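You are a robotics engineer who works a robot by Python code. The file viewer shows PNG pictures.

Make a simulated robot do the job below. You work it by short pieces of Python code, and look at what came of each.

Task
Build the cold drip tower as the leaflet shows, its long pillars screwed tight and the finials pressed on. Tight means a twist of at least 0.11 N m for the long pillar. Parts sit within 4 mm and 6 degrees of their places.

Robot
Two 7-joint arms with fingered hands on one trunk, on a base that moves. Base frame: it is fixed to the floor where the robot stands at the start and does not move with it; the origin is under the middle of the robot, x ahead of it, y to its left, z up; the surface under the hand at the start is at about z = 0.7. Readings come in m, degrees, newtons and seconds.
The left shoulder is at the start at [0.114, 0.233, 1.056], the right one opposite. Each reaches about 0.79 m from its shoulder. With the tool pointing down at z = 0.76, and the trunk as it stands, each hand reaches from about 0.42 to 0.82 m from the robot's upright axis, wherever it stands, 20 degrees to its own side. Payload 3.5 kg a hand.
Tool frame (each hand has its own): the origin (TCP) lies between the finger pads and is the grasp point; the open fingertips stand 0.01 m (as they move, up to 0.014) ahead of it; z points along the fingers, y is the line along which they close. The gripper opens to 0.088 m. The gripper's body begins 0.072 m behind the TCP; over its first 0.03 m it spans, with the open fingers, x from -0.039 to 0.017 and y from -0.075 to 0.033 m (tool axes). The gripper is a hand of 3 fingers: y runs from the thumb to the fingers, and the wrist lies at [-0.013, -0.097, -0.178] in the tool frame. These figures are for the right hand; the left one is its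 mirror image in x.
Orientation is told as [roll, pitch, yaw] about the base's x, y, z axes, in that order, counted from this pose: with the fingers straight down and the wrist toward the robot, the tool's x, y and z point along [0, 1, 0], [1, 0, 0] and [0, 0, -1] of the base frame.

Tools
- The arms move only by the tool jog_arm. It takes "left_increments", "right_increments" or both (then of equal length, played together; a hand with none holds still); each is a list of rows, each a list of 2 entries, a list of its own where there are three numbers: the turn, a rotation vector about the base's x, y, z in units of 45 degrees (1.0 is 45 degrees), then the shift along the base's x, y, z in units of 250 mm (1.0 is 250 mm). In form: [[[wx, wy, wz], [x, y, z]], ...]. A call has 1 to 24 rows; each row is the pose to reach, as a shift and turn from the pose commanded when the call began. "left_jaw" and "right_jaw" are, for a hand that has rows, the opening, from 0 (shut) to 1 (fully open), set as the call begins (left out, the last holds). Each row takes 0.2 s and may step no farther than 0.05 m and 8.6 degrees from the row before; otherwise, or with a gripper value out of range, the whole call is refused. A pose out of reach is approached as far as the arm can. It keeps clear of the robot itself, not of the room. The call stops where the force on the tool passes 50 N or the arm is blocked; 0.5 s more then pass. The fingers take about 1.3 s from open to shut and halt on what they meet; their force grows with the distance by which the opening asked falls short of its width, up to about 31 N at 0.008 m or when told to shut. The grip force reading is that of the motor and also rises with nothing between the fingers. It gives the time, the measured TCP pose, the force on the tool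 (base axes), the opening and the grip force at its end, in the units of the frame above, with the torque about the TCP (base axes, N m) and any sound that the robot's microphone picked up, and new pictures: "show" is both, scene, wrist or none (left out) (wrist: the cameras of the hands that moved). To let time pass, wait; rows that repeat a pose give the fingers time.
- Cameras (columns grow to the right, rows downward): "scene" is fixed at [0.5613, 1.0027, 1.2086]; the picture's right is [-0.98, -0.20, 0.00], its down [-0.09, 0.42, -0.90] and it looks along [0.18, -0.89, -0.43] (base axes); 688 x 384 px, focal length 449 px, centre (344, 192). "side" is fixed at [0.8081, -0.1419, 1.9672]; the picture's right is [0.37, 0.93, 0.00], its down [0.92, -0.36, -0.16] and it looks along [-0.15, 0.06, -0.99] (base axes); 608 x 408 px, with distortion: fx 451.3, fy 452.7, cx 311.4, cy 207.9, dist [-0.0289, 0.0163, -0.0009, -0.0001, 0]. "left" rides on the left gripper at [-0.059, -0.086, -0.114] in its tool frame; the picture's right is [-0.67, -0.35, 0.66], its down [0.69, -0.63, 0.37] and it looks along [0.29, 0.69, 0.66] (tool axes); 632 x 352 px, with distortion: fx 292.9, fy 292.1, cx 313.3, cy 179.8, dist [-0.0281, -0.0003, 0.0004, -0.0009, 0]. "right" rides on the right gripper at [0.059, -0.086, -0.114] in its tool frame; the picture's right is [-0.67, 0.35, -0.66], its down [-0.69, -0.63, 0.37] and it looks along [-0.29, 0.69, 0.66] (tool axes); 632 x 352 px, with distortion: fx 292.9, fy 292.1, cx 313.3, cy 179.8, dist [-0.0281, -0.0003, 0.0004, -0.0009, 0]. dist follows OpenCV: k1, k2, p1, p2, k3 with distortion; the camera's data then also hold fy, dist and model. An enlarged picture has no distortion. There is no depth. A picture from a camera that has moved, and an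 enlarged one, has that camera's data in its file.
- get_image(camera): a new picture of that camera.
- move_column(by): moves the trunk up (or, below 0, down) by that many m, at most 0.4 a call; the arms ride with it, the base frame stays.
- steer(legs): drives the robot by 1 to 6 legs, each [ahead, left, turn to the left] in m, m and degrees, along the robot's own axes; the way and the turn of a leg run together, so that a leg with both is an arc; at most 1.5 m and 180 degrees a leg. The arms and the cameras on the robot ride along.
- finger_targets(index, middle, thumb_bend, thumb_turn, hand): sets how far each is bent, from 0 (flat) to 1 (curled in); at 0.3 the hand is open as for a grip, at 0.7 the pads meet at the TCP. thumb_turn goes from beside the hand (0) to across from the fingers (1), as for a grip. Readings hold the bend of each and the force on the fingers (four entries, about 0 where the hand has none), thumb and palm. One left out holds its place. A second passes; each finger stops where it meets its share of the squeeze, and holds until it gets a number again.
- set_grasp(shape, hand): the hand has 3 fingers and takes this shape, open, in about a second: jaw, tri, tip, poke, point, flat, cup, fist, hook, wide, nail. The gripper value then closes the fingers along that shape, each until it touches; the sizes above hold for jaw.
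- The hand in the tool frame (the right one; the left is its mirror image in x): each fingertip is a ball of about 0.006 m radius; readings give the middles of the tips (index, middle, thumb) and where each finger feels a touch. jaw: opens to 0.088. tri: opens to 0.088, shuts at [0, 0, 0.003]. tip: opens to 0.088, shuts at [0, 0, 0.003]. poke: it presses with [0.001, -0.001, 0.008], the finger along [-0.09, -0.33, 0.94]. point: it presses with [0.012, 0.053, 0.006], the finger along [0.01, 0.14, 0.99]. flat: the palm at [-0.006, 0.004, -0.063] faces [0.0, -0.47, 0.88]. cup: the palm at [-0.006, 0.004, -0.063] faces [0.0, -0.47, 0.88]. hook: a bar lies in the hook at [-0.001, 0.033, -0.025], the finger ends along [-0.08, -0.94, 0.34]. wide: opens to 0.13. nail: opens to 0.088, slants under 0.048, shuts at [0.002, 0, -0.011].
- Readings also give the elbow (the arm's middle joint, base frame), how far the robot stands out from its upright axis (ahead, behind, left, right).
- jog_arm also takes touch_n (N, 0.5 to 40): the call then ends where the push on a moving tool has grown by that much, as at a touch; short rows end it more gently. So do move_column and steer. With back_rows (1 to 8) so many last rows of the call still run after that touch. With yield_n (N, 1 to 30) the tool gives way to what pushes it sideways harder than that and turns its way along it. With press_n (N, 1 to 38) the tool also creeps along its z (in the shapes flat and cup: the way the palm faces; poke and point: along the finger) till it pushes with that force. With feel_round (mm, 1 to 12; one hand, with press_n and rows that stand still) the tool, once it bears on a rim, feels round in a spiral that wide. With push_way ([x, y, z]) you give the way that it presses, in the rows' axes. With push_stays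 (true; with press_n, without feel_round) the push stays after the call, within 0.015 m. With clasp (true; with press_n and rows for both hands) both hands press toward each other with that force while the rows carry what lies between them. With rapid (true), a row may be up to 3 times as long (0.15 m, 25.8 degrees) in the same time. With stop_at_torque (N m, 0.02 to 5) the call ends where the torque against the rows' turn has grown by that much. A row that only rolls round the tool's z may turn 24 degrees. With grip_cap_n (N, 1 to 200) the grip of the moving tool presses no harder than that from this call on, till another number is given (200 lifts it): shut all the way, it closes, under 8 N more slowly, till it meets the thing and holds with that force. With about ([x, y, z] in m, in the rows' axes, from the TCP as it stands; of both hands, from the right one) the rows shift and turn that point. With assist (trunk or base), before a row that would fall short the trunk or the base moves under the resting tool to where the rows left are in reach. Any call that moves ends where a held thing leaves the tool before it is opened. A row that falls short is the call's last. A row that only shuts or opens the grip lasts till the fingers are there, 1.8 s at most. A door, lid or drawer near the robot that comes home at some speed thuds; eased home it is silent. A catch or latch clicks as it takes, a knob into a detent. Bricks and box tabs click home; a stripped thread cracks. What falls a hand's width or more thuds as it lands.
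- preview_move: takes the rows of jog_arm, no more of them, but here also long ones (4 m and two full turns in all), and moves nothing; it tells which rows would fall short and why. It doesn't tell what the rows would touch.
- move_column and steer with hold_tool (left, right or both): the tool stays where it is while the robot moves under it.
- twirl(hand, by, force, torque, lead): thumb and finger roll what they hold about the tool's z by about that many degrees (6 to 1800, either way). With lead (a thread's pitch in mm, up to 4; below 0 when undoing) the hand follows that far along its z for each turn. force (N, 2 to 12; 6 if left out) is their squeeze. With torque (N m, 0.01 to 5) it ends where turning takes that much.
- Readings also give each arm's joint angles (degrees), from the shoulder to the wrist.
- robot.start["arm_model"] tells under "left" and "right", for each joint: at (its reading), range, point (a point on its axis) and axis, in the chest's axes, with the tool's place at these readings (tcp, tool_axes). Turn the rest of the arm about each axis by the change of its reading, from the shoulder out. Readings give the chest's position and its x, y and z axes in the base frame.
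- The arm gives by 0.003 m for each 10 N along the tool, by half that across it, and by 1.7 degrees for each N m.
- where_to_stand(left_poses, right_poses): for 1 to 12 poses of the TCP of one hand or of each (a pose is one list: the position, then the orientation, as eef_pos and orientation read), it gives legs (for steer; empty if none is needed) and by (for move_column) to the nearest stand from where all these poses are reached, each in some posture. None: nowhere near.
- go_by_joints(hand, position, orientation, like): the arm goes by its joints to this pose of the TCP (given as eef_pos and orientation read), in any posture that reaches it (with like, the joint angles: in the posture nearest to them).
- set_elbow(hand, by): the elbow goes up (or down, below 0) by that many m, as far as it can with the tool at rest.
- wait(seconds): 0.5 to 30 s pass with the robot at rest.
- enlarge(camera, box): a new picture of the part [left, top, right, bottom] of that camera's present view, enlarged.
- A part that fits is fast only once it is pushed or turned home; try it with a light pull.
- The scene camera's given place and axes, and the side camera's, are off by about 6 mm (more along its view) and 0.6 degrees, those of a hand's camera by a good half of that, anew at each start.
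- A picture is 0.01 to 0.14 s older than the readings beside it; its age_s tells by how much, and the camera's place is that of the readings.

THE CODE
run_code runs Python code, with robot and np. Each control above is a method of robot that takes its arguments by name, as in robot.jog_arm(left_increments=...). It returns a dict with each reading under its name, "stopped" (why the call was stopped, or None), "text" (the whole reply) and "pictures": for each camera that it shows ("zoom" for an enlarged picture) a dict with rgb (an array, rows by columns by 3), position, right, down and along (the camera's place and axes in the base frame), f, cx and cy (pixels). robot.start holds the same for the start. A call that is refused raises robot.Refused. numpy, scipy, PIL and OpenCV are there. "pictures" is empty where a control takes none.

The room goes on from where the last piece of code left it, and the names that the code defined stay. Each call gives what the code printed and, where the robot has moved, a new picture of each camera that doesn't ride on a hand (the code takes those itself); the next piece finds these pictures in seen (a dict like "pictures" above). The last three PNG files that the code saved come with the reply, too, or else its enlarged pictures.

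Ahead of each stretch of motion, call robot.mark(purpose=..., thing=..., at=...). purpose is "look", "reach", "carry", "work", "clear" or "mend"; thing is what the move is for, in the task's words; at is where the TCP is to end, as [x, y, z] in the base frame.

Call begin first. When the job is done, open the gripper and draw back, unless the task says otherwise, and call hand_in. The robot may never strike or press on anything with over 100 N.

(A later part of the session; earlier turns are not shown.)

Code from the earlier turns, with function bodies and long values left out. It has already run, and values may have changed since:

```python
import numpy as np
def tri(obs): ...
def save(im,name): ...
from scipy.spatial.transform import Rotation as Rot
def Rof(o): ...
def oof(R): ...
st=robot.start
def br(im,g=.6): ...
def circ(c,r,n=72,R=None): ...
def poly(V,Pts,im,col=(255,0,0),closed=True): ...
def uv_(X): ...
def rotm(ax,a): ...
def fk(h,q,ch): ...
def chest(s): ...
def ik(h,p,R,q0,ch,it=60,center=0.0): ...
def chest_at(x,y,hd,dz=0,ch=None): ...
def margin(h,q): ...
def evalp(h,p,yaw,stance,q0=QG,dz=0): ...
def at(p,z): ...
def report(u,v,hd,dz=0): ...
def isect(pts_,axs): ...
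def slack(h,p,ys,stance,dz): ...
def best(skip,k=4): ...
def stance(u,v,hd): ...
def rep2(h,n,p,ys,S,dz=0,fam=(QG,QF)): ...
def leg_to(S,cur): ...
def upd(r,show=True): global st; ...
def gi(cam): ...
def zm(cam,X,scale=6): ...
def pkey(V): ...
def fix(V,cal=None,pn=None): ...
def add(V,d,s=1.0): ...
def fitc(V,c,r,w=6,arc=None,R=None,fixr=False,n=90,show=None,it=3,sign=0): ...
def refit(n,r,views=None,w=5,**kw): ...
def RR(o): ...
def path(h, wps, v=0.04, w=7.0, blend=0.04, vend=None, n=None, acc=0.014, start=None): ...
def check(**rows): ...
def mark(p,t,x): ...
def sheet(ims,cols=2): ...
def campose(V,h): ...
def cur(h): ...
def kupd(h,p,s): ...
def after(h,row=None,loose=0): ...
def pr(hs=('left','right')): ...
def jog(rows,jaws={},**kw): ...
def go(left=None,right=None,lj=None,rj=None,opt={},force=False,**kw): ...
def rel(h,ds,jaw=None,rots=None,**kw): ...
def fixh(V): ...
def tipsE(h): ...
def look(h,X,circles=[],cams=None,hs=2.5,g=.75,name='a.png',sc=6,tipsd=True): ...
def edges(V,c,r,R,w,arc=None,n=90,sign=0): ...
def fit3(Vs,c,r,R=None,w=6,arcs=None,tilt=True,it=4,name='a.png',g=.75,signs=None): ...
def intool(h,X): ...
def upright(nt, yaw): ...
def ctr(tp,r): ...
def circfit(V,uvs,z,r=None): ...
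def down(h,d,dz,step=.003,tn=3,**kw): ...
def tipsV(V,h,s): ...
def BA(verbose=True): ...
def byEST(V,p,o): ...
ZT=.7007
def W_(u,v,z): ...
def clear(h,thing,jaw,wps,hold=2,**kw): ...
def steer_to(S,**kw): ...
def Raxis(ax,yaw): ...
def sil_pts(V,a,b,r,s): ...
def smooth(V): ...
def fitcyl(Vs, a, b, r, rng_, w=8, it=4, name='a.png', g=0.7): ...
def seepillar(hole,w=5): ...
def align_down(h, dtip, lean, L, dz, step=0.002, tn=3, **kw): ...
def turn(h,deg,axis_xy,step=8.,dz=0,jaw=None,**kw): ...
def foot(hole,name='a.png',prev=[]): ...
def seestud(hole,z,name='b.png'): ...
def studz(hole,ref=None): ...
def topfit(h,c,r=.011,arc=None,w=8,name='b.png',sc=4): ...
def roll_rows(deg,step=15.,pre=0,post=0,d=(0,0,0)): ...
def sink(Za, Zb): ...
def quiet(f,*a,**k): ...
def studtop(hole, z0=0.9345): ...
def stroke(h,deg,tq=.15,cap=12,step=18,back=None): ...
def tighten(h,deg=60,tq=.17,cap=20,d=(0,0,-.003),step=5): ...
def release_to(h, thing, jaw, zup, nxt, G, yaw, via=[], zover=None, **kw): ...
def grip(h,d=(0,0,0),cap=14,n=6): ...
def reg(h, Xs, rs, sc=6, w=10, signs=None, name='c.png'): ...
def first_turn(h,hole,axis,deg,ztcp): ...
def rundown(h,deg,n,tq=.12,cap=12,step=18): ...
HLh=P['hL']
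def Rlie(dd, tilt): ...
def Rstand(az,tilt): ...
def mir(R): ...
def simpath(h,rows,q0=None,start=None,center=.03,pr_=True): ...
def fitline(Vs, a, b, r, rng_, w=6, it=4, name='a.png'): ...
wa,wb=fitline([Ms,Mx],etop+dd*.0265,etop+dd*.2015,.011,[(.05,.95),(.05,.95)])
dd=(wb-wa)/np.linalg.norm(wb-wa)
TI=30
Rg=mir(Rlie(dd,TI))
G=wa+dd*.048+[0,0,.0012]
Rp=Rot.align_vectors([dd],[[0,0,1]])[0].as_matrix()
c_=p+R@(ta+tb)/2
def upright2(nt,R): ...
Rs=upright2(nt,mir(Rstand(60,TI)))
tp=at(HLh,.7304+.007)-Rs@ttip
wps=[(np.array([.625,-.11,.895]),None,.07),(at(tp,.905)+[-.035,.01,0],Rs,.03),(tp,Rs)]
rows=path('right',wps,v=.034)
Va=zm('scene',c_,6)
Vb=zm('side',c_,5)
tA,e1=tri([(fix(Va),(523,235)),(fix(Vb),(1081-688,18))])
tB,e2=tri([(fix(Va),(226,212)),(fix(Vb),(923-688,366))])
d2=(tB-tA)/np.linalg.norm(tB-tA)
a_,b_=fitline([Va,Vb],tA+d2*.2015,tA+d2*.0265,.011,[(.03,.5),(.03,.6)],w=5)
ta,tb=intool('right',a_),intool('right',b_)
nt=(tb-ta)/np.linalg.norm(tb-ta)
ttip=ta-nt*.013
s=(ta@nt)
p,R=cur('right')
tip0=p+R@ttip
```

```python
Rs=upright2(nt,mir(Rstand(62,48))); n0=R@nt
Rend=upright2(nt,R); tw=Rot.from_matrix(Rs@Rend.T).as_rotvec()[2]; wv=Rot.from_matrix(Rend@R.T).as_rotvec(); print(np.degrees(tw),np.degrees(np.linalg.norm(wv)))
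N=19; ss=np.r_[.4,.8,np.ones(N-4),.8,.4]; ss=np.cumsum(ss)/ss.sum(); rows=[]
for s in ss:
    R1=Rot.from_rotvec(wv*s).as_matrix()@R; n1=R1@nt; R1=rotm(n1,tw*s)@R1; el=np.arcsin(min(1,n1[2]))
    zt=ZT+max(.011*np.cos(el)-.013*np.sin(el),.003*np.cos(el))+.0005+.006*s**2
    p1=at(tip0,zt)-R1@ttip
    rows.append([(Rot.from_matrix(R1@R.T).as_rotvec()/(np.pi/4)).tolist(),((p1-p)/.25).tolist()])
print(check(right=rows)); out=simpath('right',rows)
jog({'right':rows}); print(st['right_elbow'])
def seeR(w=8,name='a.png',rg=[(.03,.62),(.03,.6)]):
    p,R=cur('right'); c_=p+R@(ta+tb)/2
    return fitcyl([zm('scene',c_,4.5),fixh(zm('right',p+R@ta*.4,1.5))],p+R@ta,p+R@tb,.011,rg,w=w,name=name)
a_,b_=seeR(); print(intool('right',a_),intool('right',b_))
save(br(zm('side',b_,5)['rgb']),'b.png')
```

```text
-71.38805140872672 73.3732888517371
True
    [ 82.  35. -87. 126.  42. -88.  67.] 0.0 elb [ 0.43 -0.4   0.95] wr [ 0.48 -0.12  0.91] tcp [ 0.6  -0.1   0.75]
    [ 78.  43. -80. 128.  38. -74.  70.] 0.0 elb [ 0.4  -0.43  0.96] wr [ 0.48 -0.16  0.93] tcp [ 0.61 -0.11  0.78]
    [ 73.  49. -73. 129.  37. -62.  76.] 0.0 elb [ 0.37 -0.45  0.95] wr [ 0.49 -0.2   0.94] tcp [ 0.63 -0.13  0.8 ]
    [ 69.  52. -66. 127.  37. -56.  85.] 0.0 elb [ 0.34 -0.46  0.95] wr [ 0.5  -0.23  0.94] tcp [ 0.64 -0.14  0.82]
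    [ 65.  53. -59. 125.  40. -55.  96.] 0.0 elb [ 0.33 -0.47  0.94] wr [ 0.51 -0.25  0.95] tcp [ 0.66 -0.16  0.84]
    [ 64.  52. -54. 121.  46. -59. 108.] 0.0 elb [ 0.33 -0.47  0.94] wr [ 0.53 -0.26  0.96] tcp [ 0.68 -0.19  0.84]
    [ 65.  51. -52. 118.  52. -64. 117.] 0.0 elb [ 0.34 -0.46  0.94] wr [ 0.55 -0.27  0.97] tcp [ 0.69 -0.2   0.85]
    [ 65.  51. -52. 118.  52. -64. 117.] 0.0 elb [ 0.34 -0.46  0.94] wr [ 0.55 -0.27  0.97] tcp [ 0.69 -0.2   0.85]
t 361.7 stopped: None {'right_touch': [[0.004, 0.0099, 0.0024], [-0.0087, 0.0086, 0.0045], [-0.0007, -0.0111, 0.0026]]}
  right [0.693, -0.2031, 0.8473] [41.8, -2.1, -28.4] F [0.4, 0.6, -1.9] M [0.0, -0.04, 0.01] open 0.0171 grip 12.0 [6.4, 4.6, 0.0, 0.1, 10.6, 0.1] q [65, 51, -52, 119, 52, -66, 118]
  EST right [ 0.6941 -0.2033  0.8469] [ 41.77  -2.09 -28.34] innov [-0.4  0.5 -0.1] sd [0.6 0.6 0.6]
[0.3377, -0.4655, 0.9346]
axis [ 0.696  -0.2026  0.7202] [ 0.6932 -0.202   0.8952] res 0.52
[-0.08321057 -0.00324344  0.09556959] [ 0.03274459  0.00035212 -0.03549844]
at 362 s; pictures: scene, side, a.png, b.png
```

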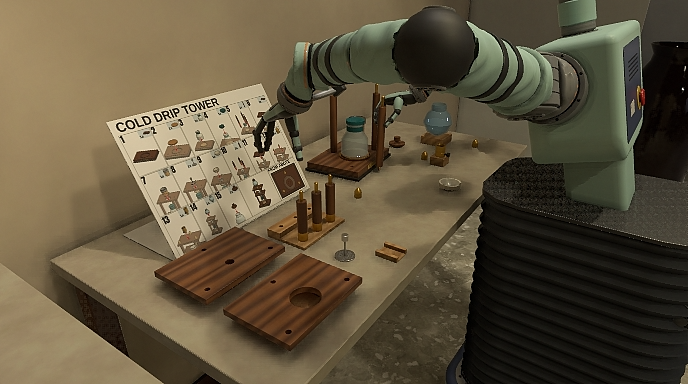

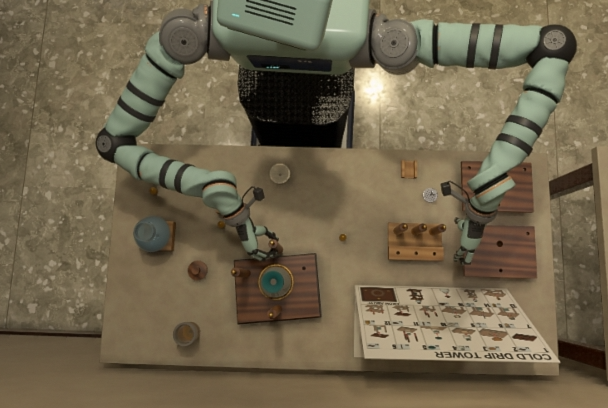

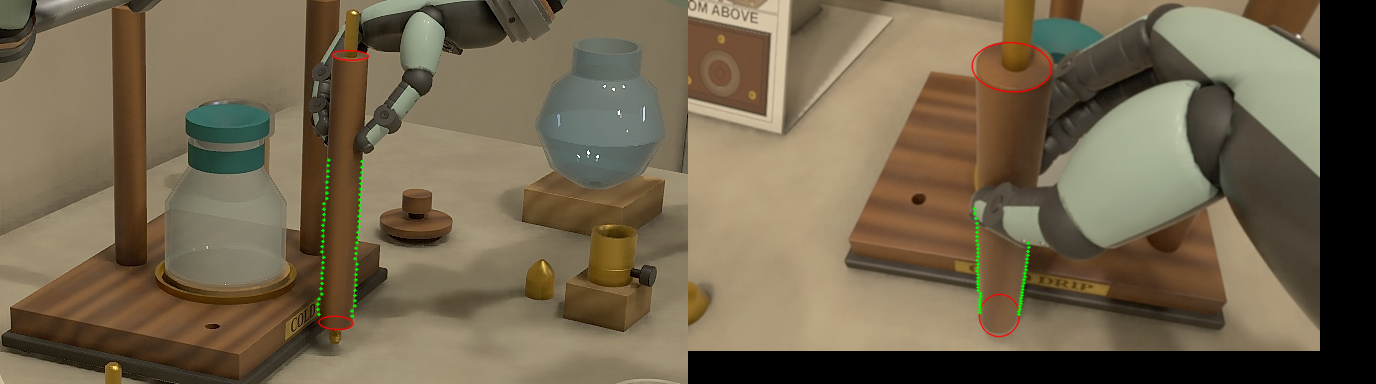

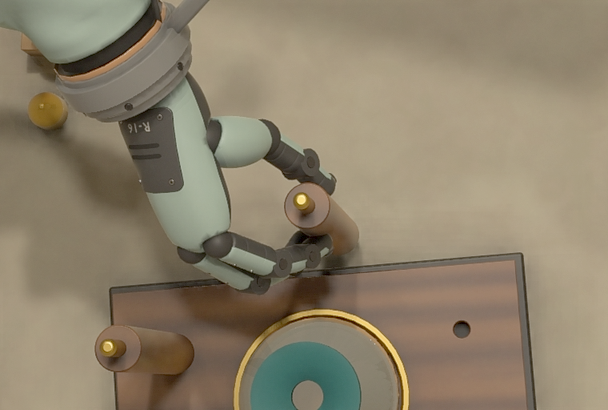

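```python
ta,tb=intool('right',a_),intool('right',b_); nt=(tb-ta)/np.linalg.norm(tb-ta); ttip=ta-nt*.013
p,R=cur('right'); Rs=upright2(nt,R); tp=at(HLh,.7304+.007)-Rs@ttip
go(right=[(at(p,.895)+[-.002,.006,0],Rs,.025),(at(tp,.893),None,.015),(tp,Rs)],opt=dict(v=.026))
a,b=seeR(name='b.png'); tip=a-(b-a)/.175*.013; print((tip-HLh)*1e3,(b-a)*1e3)
Z1=zm('scene',HLh+[0,0,.008],16); Z2=fixh(zm('right',HLh+[0,0,.008],7)); Z3=zm('side',at(HLh,.85),7); ims=[]
for Z in (Z1,Z2,Z3):
    im=br(Z['rgb'],.55); poly(fix(Z),circ(HLh,.0046),im,(0,255,0)); poly(fix(Z),circ(a,.011),im); poly(fix(Z),circ(b,.011),im); poly(fix(Z),circ(tip,.003),im); ims.append(im)
save(sheet(ims),'a.png')
```

```text
rows 8 t 363.6 stopped: None {'right_touch': [[0.0034, 0.0095, 0.0014], [-0.0074, 0.0091, 0.0042], [0.0001, -0.0115, 0.0019]]}
  right [0.769, -0.1573, 0.8784] [41.4, -0.9, -28.5] F [-0.3, -0.7, -1.1] M [-0.03, -0.02, 0.01] open 0.0171 grip 11.4 [6.6, 4.4, 0.0, 0.0, 10.7, 0.1] q [78, 38, -55, 102, 57, -69, 117]
  EST right [ 0.7689 -0.157   0.8774] [ 41.39  -0.85 -28.42] innov [0.6 0.5 0.7] sd [0.6 0.6 0.6]
axis [ 0.7696 -0.1537  0.7506] [ 0.7684 -0.1575  0.9256] res 0.45
[1.08415708 2.53752287 7.14063986] [ -1.17637097  -3.79841101 175.03205531]
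at 364 s; pictures: scene, side, b.png, a.png
```

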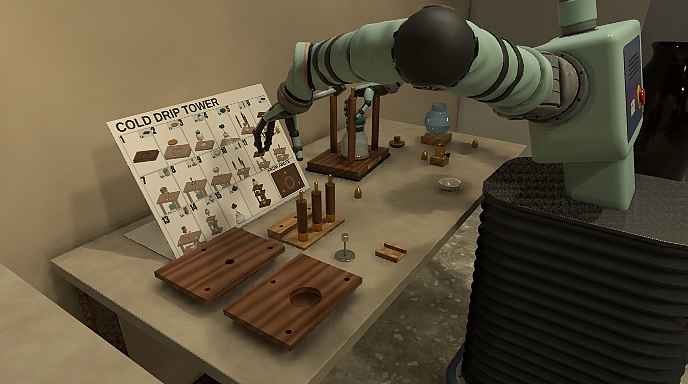

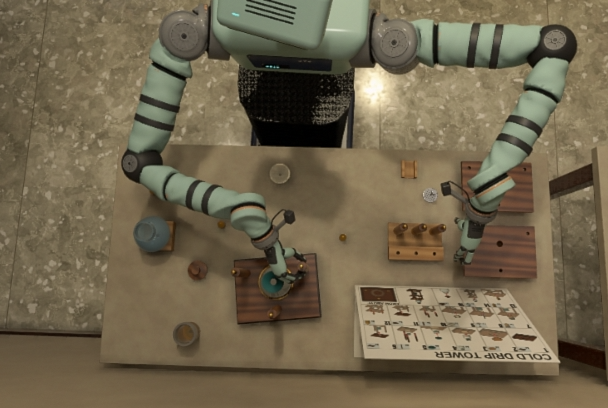

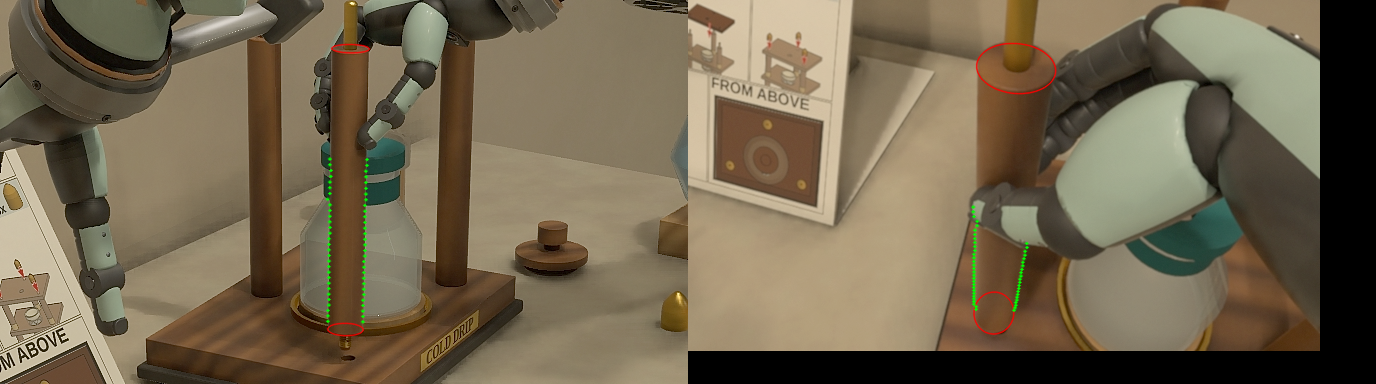

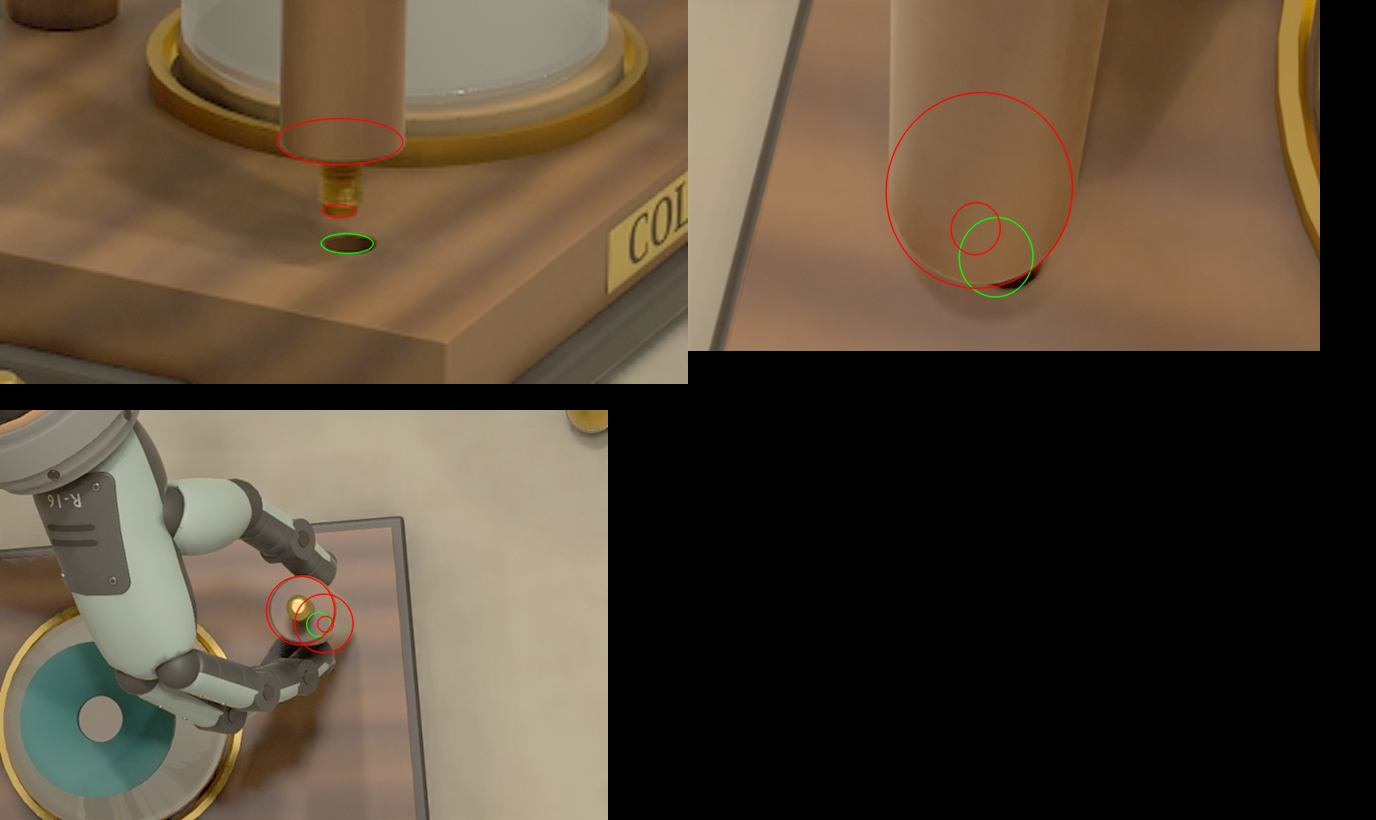

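```python
lean=np.array([-1.2,-3.5,175.]); lean/=np.linalg.norm(lean)
align_down('right',[-.0009,-.0032],lean,.14,.021,tn=3)
a,b=seeR(name='b.png'); tip=a-(b-a)/.175*.013; print((tip-HLh)*1e3,(b-a)*1e3)
foot(HLh); print(studtop(HLh))
```

```text
t 365.5 stopped: stopped in row 7 (right hand): the force on the tool changed by as much as was asked; the commanded pose now lies on the row's line, as far along as the tool got {'right_touch': [[0.0037, 0.0101, 0.0023], [-0.0078, 0.0094, 0.0037], [0.0011, -0.0105, 0.0019]], 'stopped in row 7 (right hand)': "the force on the tool changed by as much as was asked; the commanded pose now lies on the row's line, as far along as the tool got"}
  right [0.7691, -0.1569, 0.87] [40.5, -1.0, -28.4] F [0.0, -0.3, -0.4] M [0.0, -0.01, -0.03] open 0.0173 grip 12.0 [7.0, 4.0, 0.1, 0.0, 10.8, 0.1] q [77, 38, -55, 102, 57, -69, 116]
  EST right [ 0.7691 -0.1572  0.8694] [ 40.4   -0.97 -28.35] innov [ 0.3  0.5 13.1] sd [0.8 0.8 1.1]
axis [ 0.7667 -0.1537  0.7427] [ 0.7709 -0.1569  0.9177] res 0.37
[-2.22331445  2.55425408 -0.80023235] [  4.23472965  -3.25474846 175.00199715]
(np.float64(0.9369500000000005), (np.float64(0.1641525931981842), np.float64(0.13890597546284014)))
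at 365 s; pictures: scene, side, b.png, a.png
```

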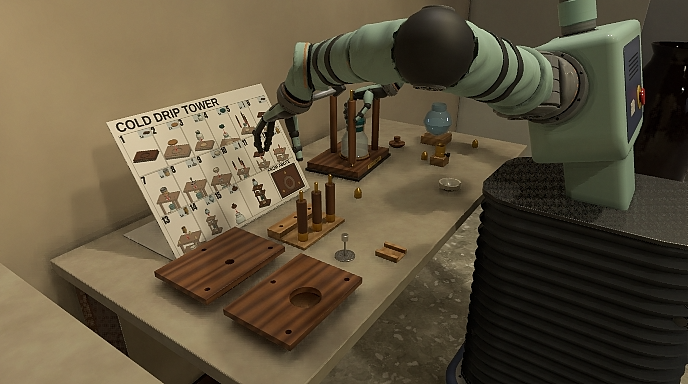

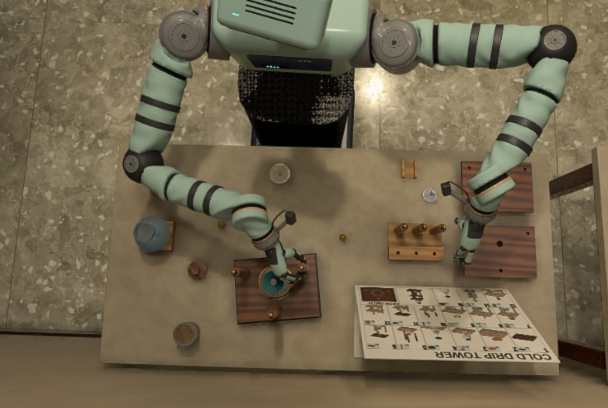

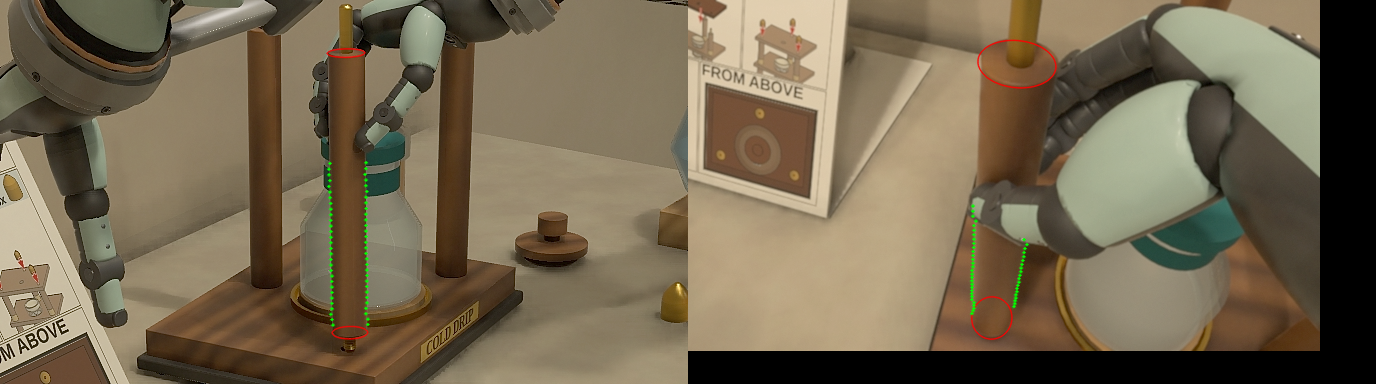

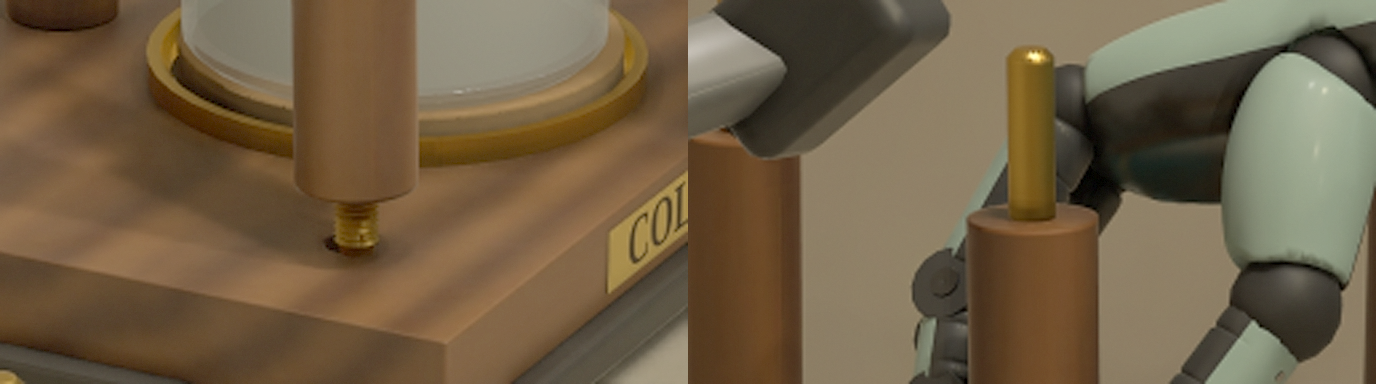

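```python
def regR():
    a,b=seeR(name='b.png'); tip=a-(b-a)/.175*.013; print('tip',((tip-HLh)*1e3).round(1),'lean',((b-a)*1e3).round(1))
    Z1=zm('scene',HLh+[0,0,.008],16); Z2=fixh(zm('right',HLh+[0,0,.008],7)); Z3=zm('side',at(HLh,.85),9); ims=[]
    for Z in (Z1,Z2,Z3):
        im=br(Z['rgb'],.55); poly(fix(Z),circ(HLh,.0046),im,(0,255,0)); poly(fix(Z),circ(a,.011),im); poly(fix(Z),circ(b,.011),im); ims.append(im)
    save(sheet(ims),'a.png'); return a,b,tip
mark('mend','long pillar',at(HLh,.862))
w_=np.cross((b-a)/.175,[0,0,1.])*.6; d=np.array([.0016,-.0022,.002])-np.cross(w_,[0,0,-.14]); print(d)
rel('right',[[0,0,.0015],d*[.5,.5,1],d],rots=[[0,0,0],np.degrees(w_)*.5,np.degrees(w_)])
a,b,tip=regR()
```

```text
[-0.00043267 -0.00063772  0.002     ]
t 366.3 stopped: None {'right_touch': [[0.0039, 0.0098, 0.0013], [-0.0085, 0.009, 0.004], [0.0007, -0.0112, 0.0025]]}
  right [0.7675, -0.1561, 0.8731] [40.1, -2.3, -28.4] F [0.2, 0.8, -0.9] M [0.01, 0.01, -0.01] open 0.017 grip 11.9 [5.9, 4.0, 0.0, 0.0, 9.6, 0.1] q [77, 38, -55, 103, 55, -70, 117]
  EST right [ 0.7683 -0.1575  0.8718] [ 40.07  -2.24 -28.37] innov [-1.   1.   0.7] sd [0.7 0.7 0.8]
axis [ 0.7697 -0.1568  0.745 ] [ 0.7684 -0.1563  0.92  ] res 0.43
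tip [ 1.2 -0.8  1.6] lean [ -1.3   0.5 175. ]
at 366 s; pictures: scene, side, b.png, a.png
```

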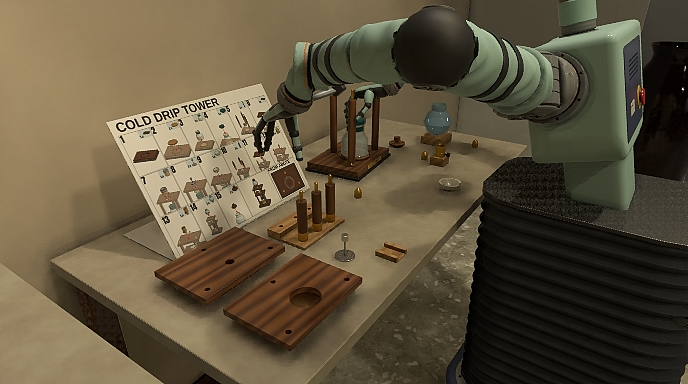

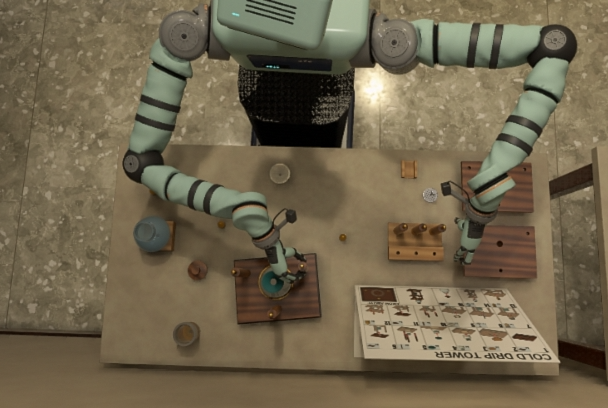

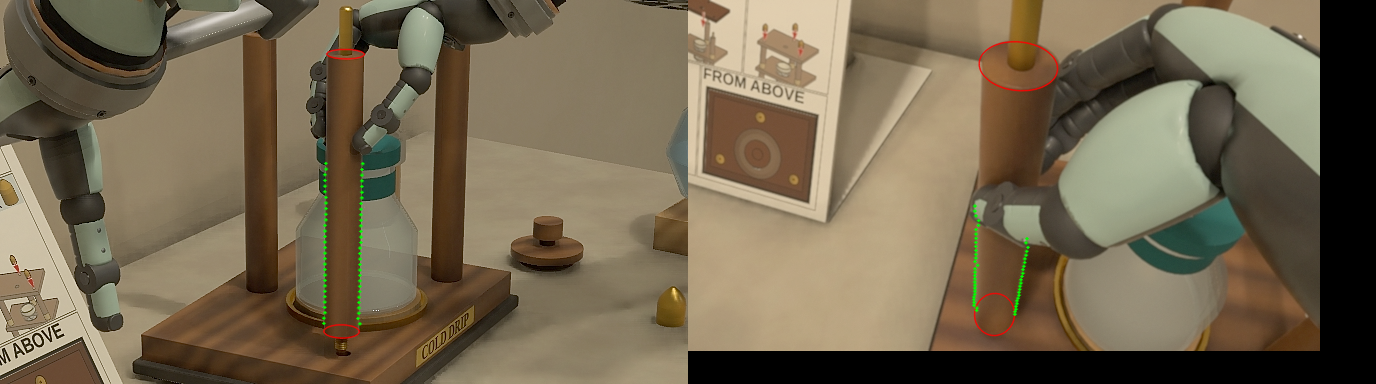

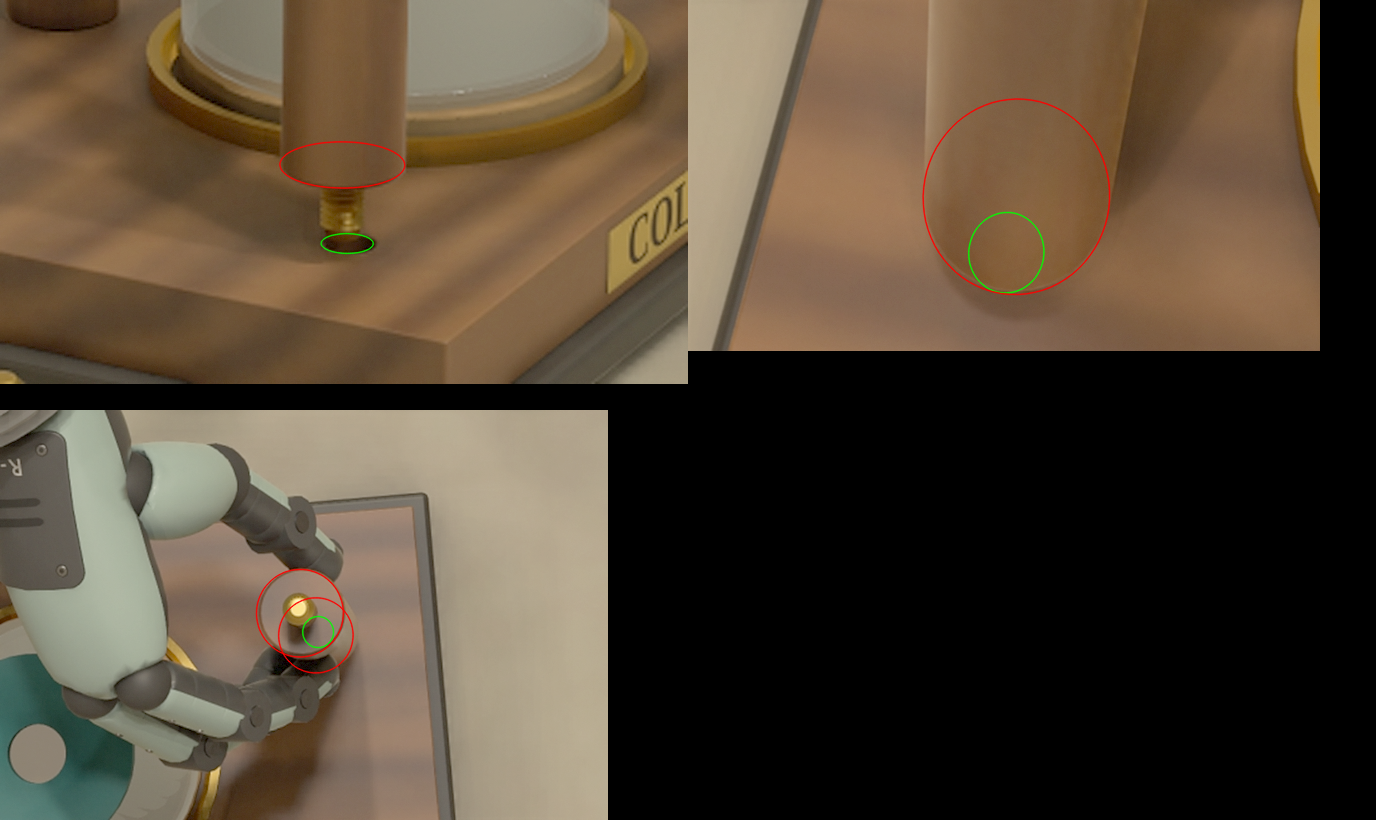

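```python
mark('carry','long pillar',at(HLh,.862))
rel('right',[[-.001,0,0]]+[[-.001,0,-.002*i] for i in range(1,9)],touch_n=3.5)
a,b,tip=regR(); print(studtop(HLh))
```

```text
t 368.6 stopped: stopped in row 9 (right hand): the force on the tool changed by as much as was asked; the commanded pose now lies on the row's line, as far along as the tool got {'right_touch': [[0.0044, 0.011, 0.0019], [-0.0079, 0.0097, 0.0041], [0.0006, -0.0112, 0.002]], 'stopped in row 9 (right hand)': "the force on the tool changed by as much as was asked; the commanded pose now lies on the row's line, as far along as the tool got"}
  right [0.7689, -0.1577, 0.8616] [40.1, -2.3, -28.4] F [0.3, -0.1, 0.4] M [-0.04, 0.01, -0.04] open 0.017 grip 12.2 [6.3, 4.5, 0.0, 0.1, 10.1, 0.1] q [76, 37, -56, 102, 54, -69, 116]
  EST right [ 0.768  -0.1573  0.861 ] [ 40.14  -2.25 -28.36] innov [1.3 0.3 5.3] sd [0.8 0.8 1.1]
axis [ 0.7686 -0.1567  0.7343] [ 0.7682 -0.1563  0.9093] res 0.49
tip [ 0.  -0.7 -9.2] lean [ -0.4   0.4 175. ]
(np.float64(0.9361000000000006), (np.float64(0.6221412670458533), np.float64(0.14335981905367667)))
at 369 s; pictures: scene, side, b.png, a.png
```

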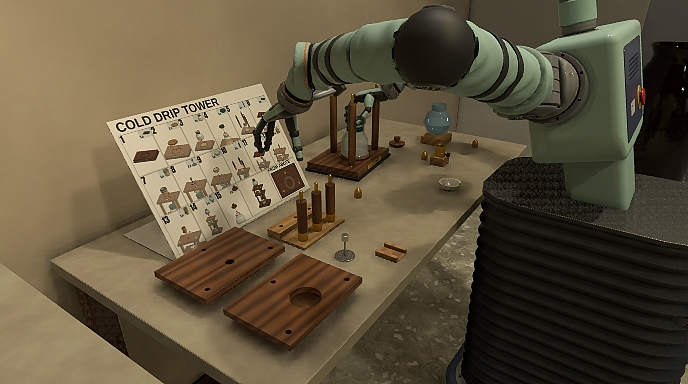

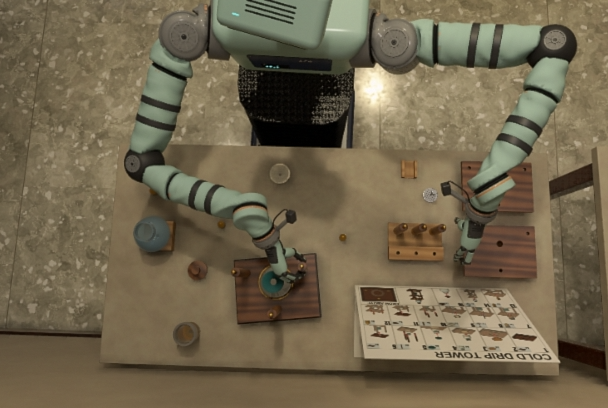

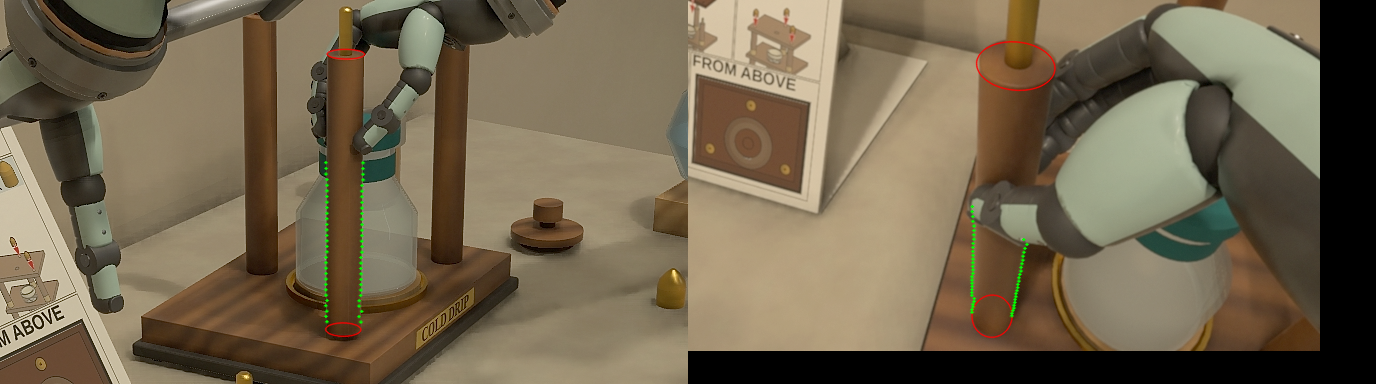

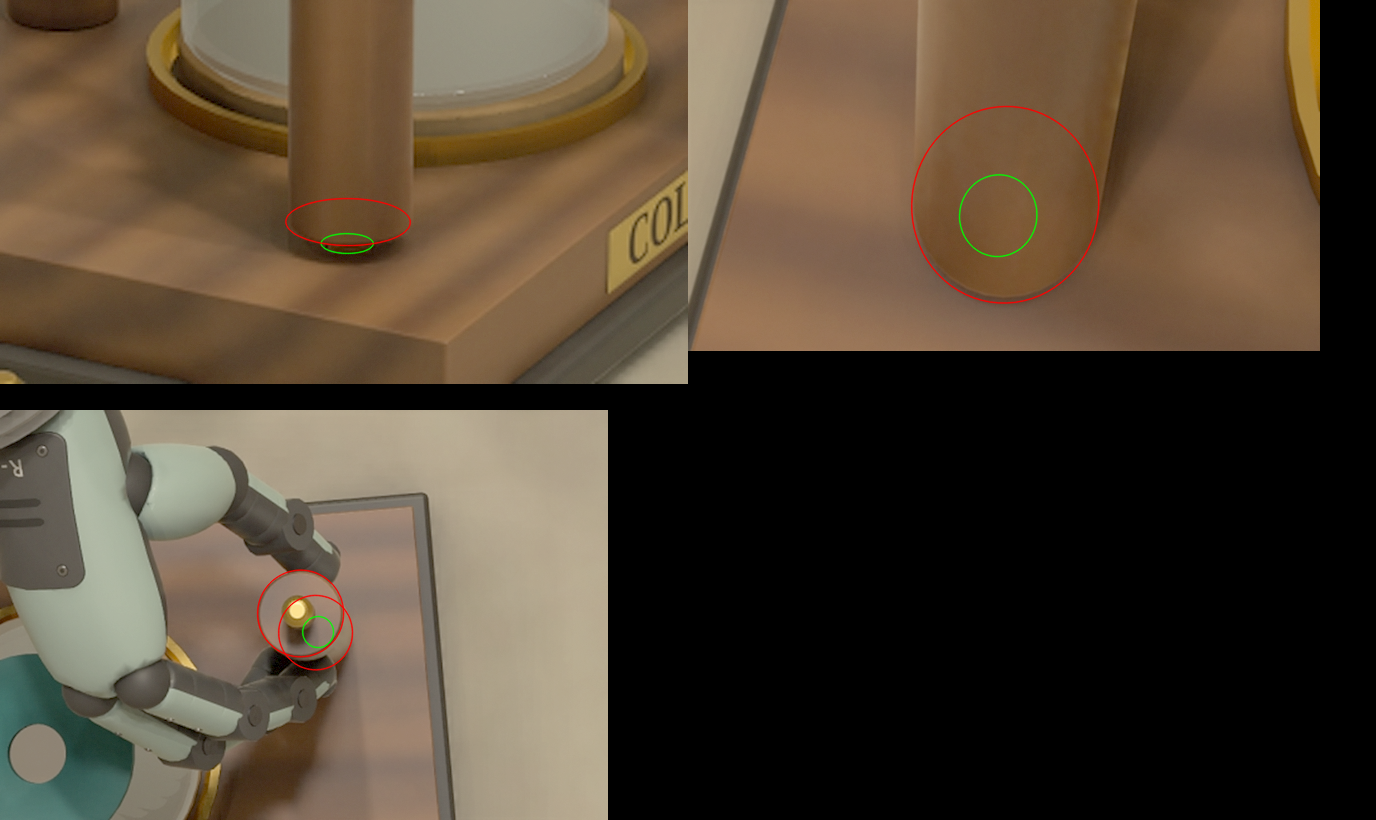

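```python
mark('work','long pillar',at(HLh,.861))
turn('right',-30,(b[:2]+HLh[:2])/2,step=5,press_n=2,push_way=[0,0,-1],stop_at_torque=.15)
print(studtop(HLh),st['right_elbow'])
p,R=cur('right')
for y in (30,45,60,75):
    print(y,check(right=path('right',[(at(HLh,.897),y)])))
for y in (-50,-65,-80,-95):
    print(y,check(right=path('right',[(at(HLh,.897),0,.001),(at(HLh,.8965),y)],n=24)))
```

```text
t 370.2 stopped: None {'right_touch': [[0.0044, 0.0103, 0.0029], [-0.0076, 0.0101, 0.0033], [-0.0001, -0.0107, 0.0023]]}
  right [0.7679, -0.1568, 0.8612] [40.1, -2.1, -58.1] F [0.4, 0.0, 2.2] M [-0.02, -0.02, 0.01] open 0.0169 grip 12.2 [6.6, 4.8, 0.0, 0.1, 10.1, 0.0] q [74, 23, -53, 103, 47, -110, 155]
  EST right [ 0.7677 -0.157   0.8607] [ 40.03  -2.08 -58.12] innov [ 0.3 -0.  -0.3] sd [0.8 0.8 1.1]
(np.float64(0.9360000000000006), (np.float64(0.6201746614320176), np.float64(0.14467254556888293))) [0.4309, -0.3523, 0.9083]
30 True
45 True
60 True
75 True
-50 True
-65 True
-80 True
-95 True
at 370 s; pictures: scene, side, 927_zoom.png
```

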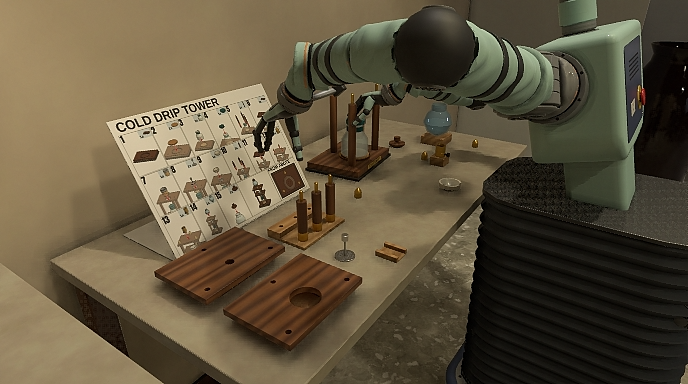

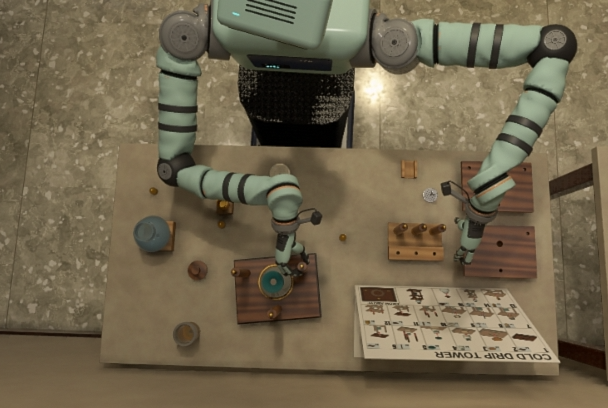

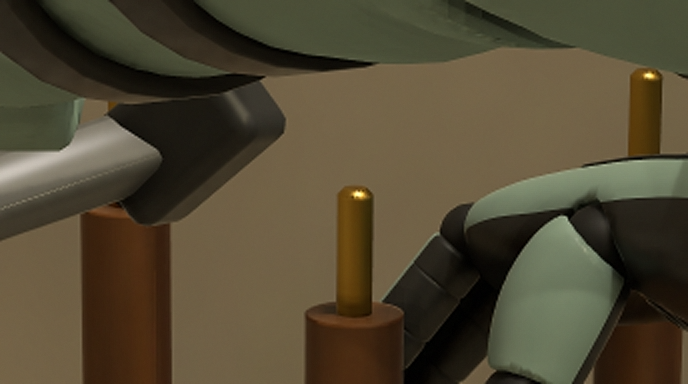

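```python
ax_=np.array([.7682,-.1564,0]); G=at(ax_,.897)
mark('reach','long pillar',G)
rows=[[[0,0,0],[0,0,0]]]*2+path('right',[(G+[0,0,.001],Rot.from_rotvec([0,0,.15]).as_matrix()@R,.008),(G,65)],w=8,v=.03,n=22)
print(check(right=rows)); simpath('right',rows)
jog({'right':rows},{'right':.42}); print(st['right_elbow'],studtop(HLh))
cc=topfit('right',at(HLh,.909))
for dg in (-140,-150,-160): print(dg,check(right=roll_rows(dg)))
```

```text
True
    [  73.   23.  -53.  102.   46. -109.  154.] 0.0 elb [ 0.44 -0.35  0.91] wr [ 0.61 -0.14  0.99] tcp [ 0.77 -0.16  0.86]
    [  74.   25.  -49.  104.   49. -106.  147.] 0.0 elb [ 0.44 -0.36  0.92] wr [ 0.61 -0.15  1.01] tcp [ 0.77 -0.16  0.88]
    [ 77.  32. -51. 105.  53. -87. 123.] 0.0 elb [ 0.43 -0.39  0.94] wr [ 0.61 -0.19  1.02] tcp [ 0.77 -0.16  0.89]
    [ 80.  37. -53. 101.  60. -70.  95.] 0.0 elb [ 0.42 -0.41  0.96] wr [ 0.62 -0.22  1.03] tcp [ 0.77 -0.16  0.9 ]
    [ 84.  40. -56.  95.  75. -60.  64.] 0.0 elb [ 0.42 -0.42  0.99] wr [ 0.65 -0.24  1.04] tcp [ 0.77 -0.16  0.9 ]
    [ 87.  38. -56.  86.  95. -60.  31.] 0.0 elb [ 0.44 -0.41  1.  ] wr [ 0.68 -0.26  1.05] tcp [ 0.77 -0.16  0.9 ]
    [ 91.  34. -55.  76. 112. -71.   5.] 0.0 elb [ 0.45 -0.39  1.01] wr [ 0.71 -0.26  1.06] tcp [ 0.77 -0.16  0.9 ]
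    [ 94.  29. -54.  66. 121. -83. -11.] 0.0 elb [ 0.47 -0.36  1.02] wr [ 0.73 -0.25  1.07] tcp [ 0.77 -0.16  0.9 ]
    [ 95.  27. -54.  63. 123. -86. -14.] 0.0 elb [ 0.48 -0.35  1.02] wr [ 0.74 -0.25  1.07] tcp [ 0.77 -0.16  0.9 ]
t 376.2 stopped: None {}
  right [0.7682, -0.156, 0.8965] [0.4, -0.3, 64.9] F [-0.3, -0.5, 0.3] M [-0.01, 0.01, 0.03] open 0.037 grip 0.1 [0.0, 0.1, 0.1, 0.0, 0.0, 0.0] q [95, 28, -54, 64, 123, -86, -13]
  EST right [ 0.7682 -0.1562  0.8968] [ 0.32 -0.32 65.02] innov [ 0.   0.6 -0.4] sd [0.7 0.7 0.8]
[0.4728, -0.3562, 1.0206] (np.float64(0.9360000000000006), (np.float64(0.6217706818298119), np.float64(0.121296753148826)))
seen-expected [ 1. -0.  0.] in tool [ -1.1   0.8 -12.2] res 0.81
-140 True
-150 True
-160 True
at 376 s; pictures: scene, side, b.png
```

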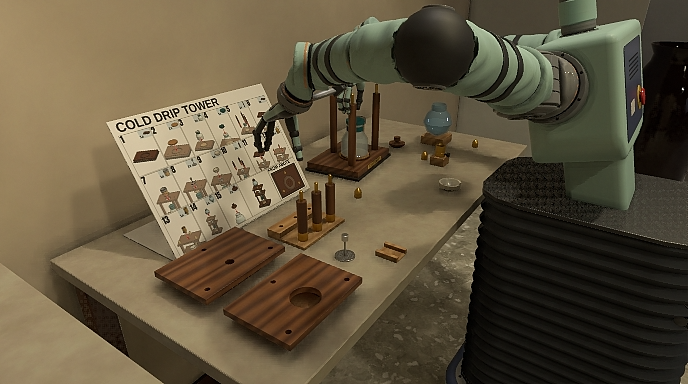

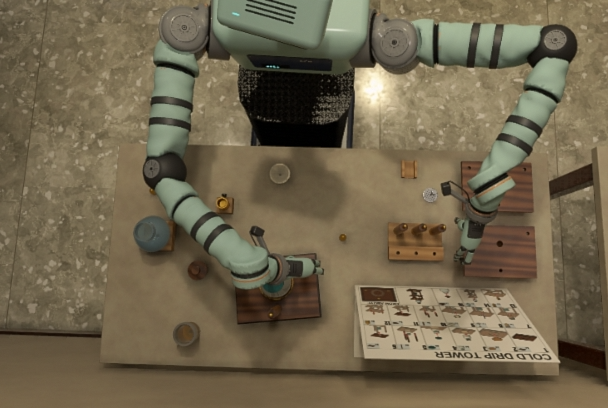

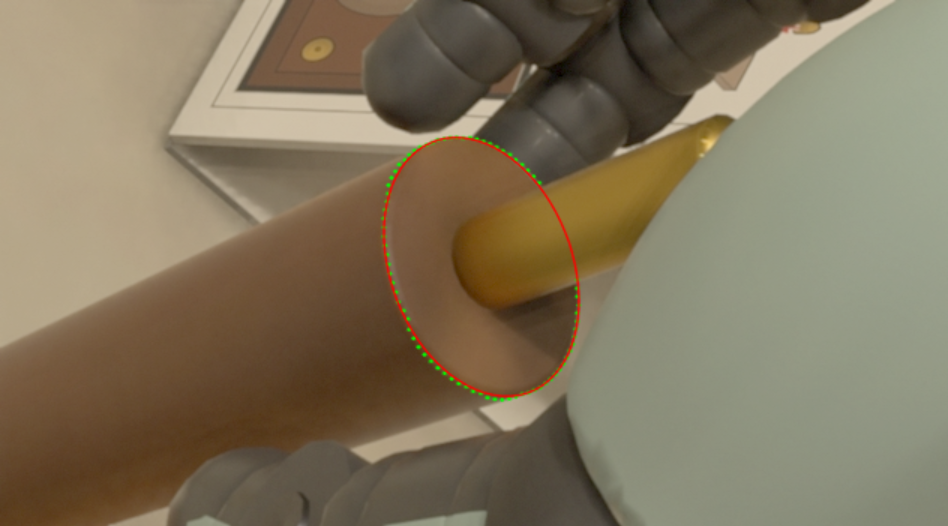

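```python
mark('work','long pillar',at(HLh,.894))
ok=rundown('right',155,7,step=20)
after('right',None,[.5,.5,.5])
if ok: print(studtop(HLh,.933))
foot(HLh);
```

```text
t 380.0 yaw -89.7 F [1.1, -1.7, 0.6] M [-0.04, -0.04, 0.0] [7.2, 4.5, 0.0, 0.0, 10.1, 0.0] None {}
t 387.0 yaw -90.1 F [1.3, -1.0, -0.1] M [0.0, -0.05, 0.03] [10.4, 3.8, 0.0, 0.1, 11.1, 0.0] None {}
t 394.0 yaw -90.1 F [1.3, 0.2, -0.7] M [-0.03, -0.05, 0.0] [8.6, 3.4, 0.0, 0.0, 11.2, 0.0] None {}
t 401.3 yaw -90.4 F [3.1, 0.1, -0.6] M [-0.02, -0.02, -0.01] [10.2, 3.9, 0.1, 0.0, 11.7, 0.0] None {}
t 408.5 yaw -90.0 F [3.2, -0.6, 1.0] M [0.01, -0.03, 0.03] [7.6, 3.4, 0.0, 0.0, 9.5, 0.0] None {}
t 415.8 yaw -90.3 F [1.0, -2.4, -0.4] M [-0.02, -0.02, 0.04] [10.6, 3.5, 0.0, 0.0, 10.5, 0.0] None {}
t 424.4 yaw -89.6 F [1.0, -1.5, 0.8] M [0.01, -0.03, 0.06] [7.1, 5.8, 0.0, 0.0, 9.0, 0.0] stopped in row 12 (right hand): the torque grew by the amount asked; the commanded pose is now the measured one {}
  EST right [ 0.7689 -0.1564  0.8963] [ 4.000e-02 -3.100e-01 -8.966e+01] innov [ 1.7 -0.7 -1.1] sd [0.7 0.7 0.7]
at 424 s; pictures: scene, side, a.png
```

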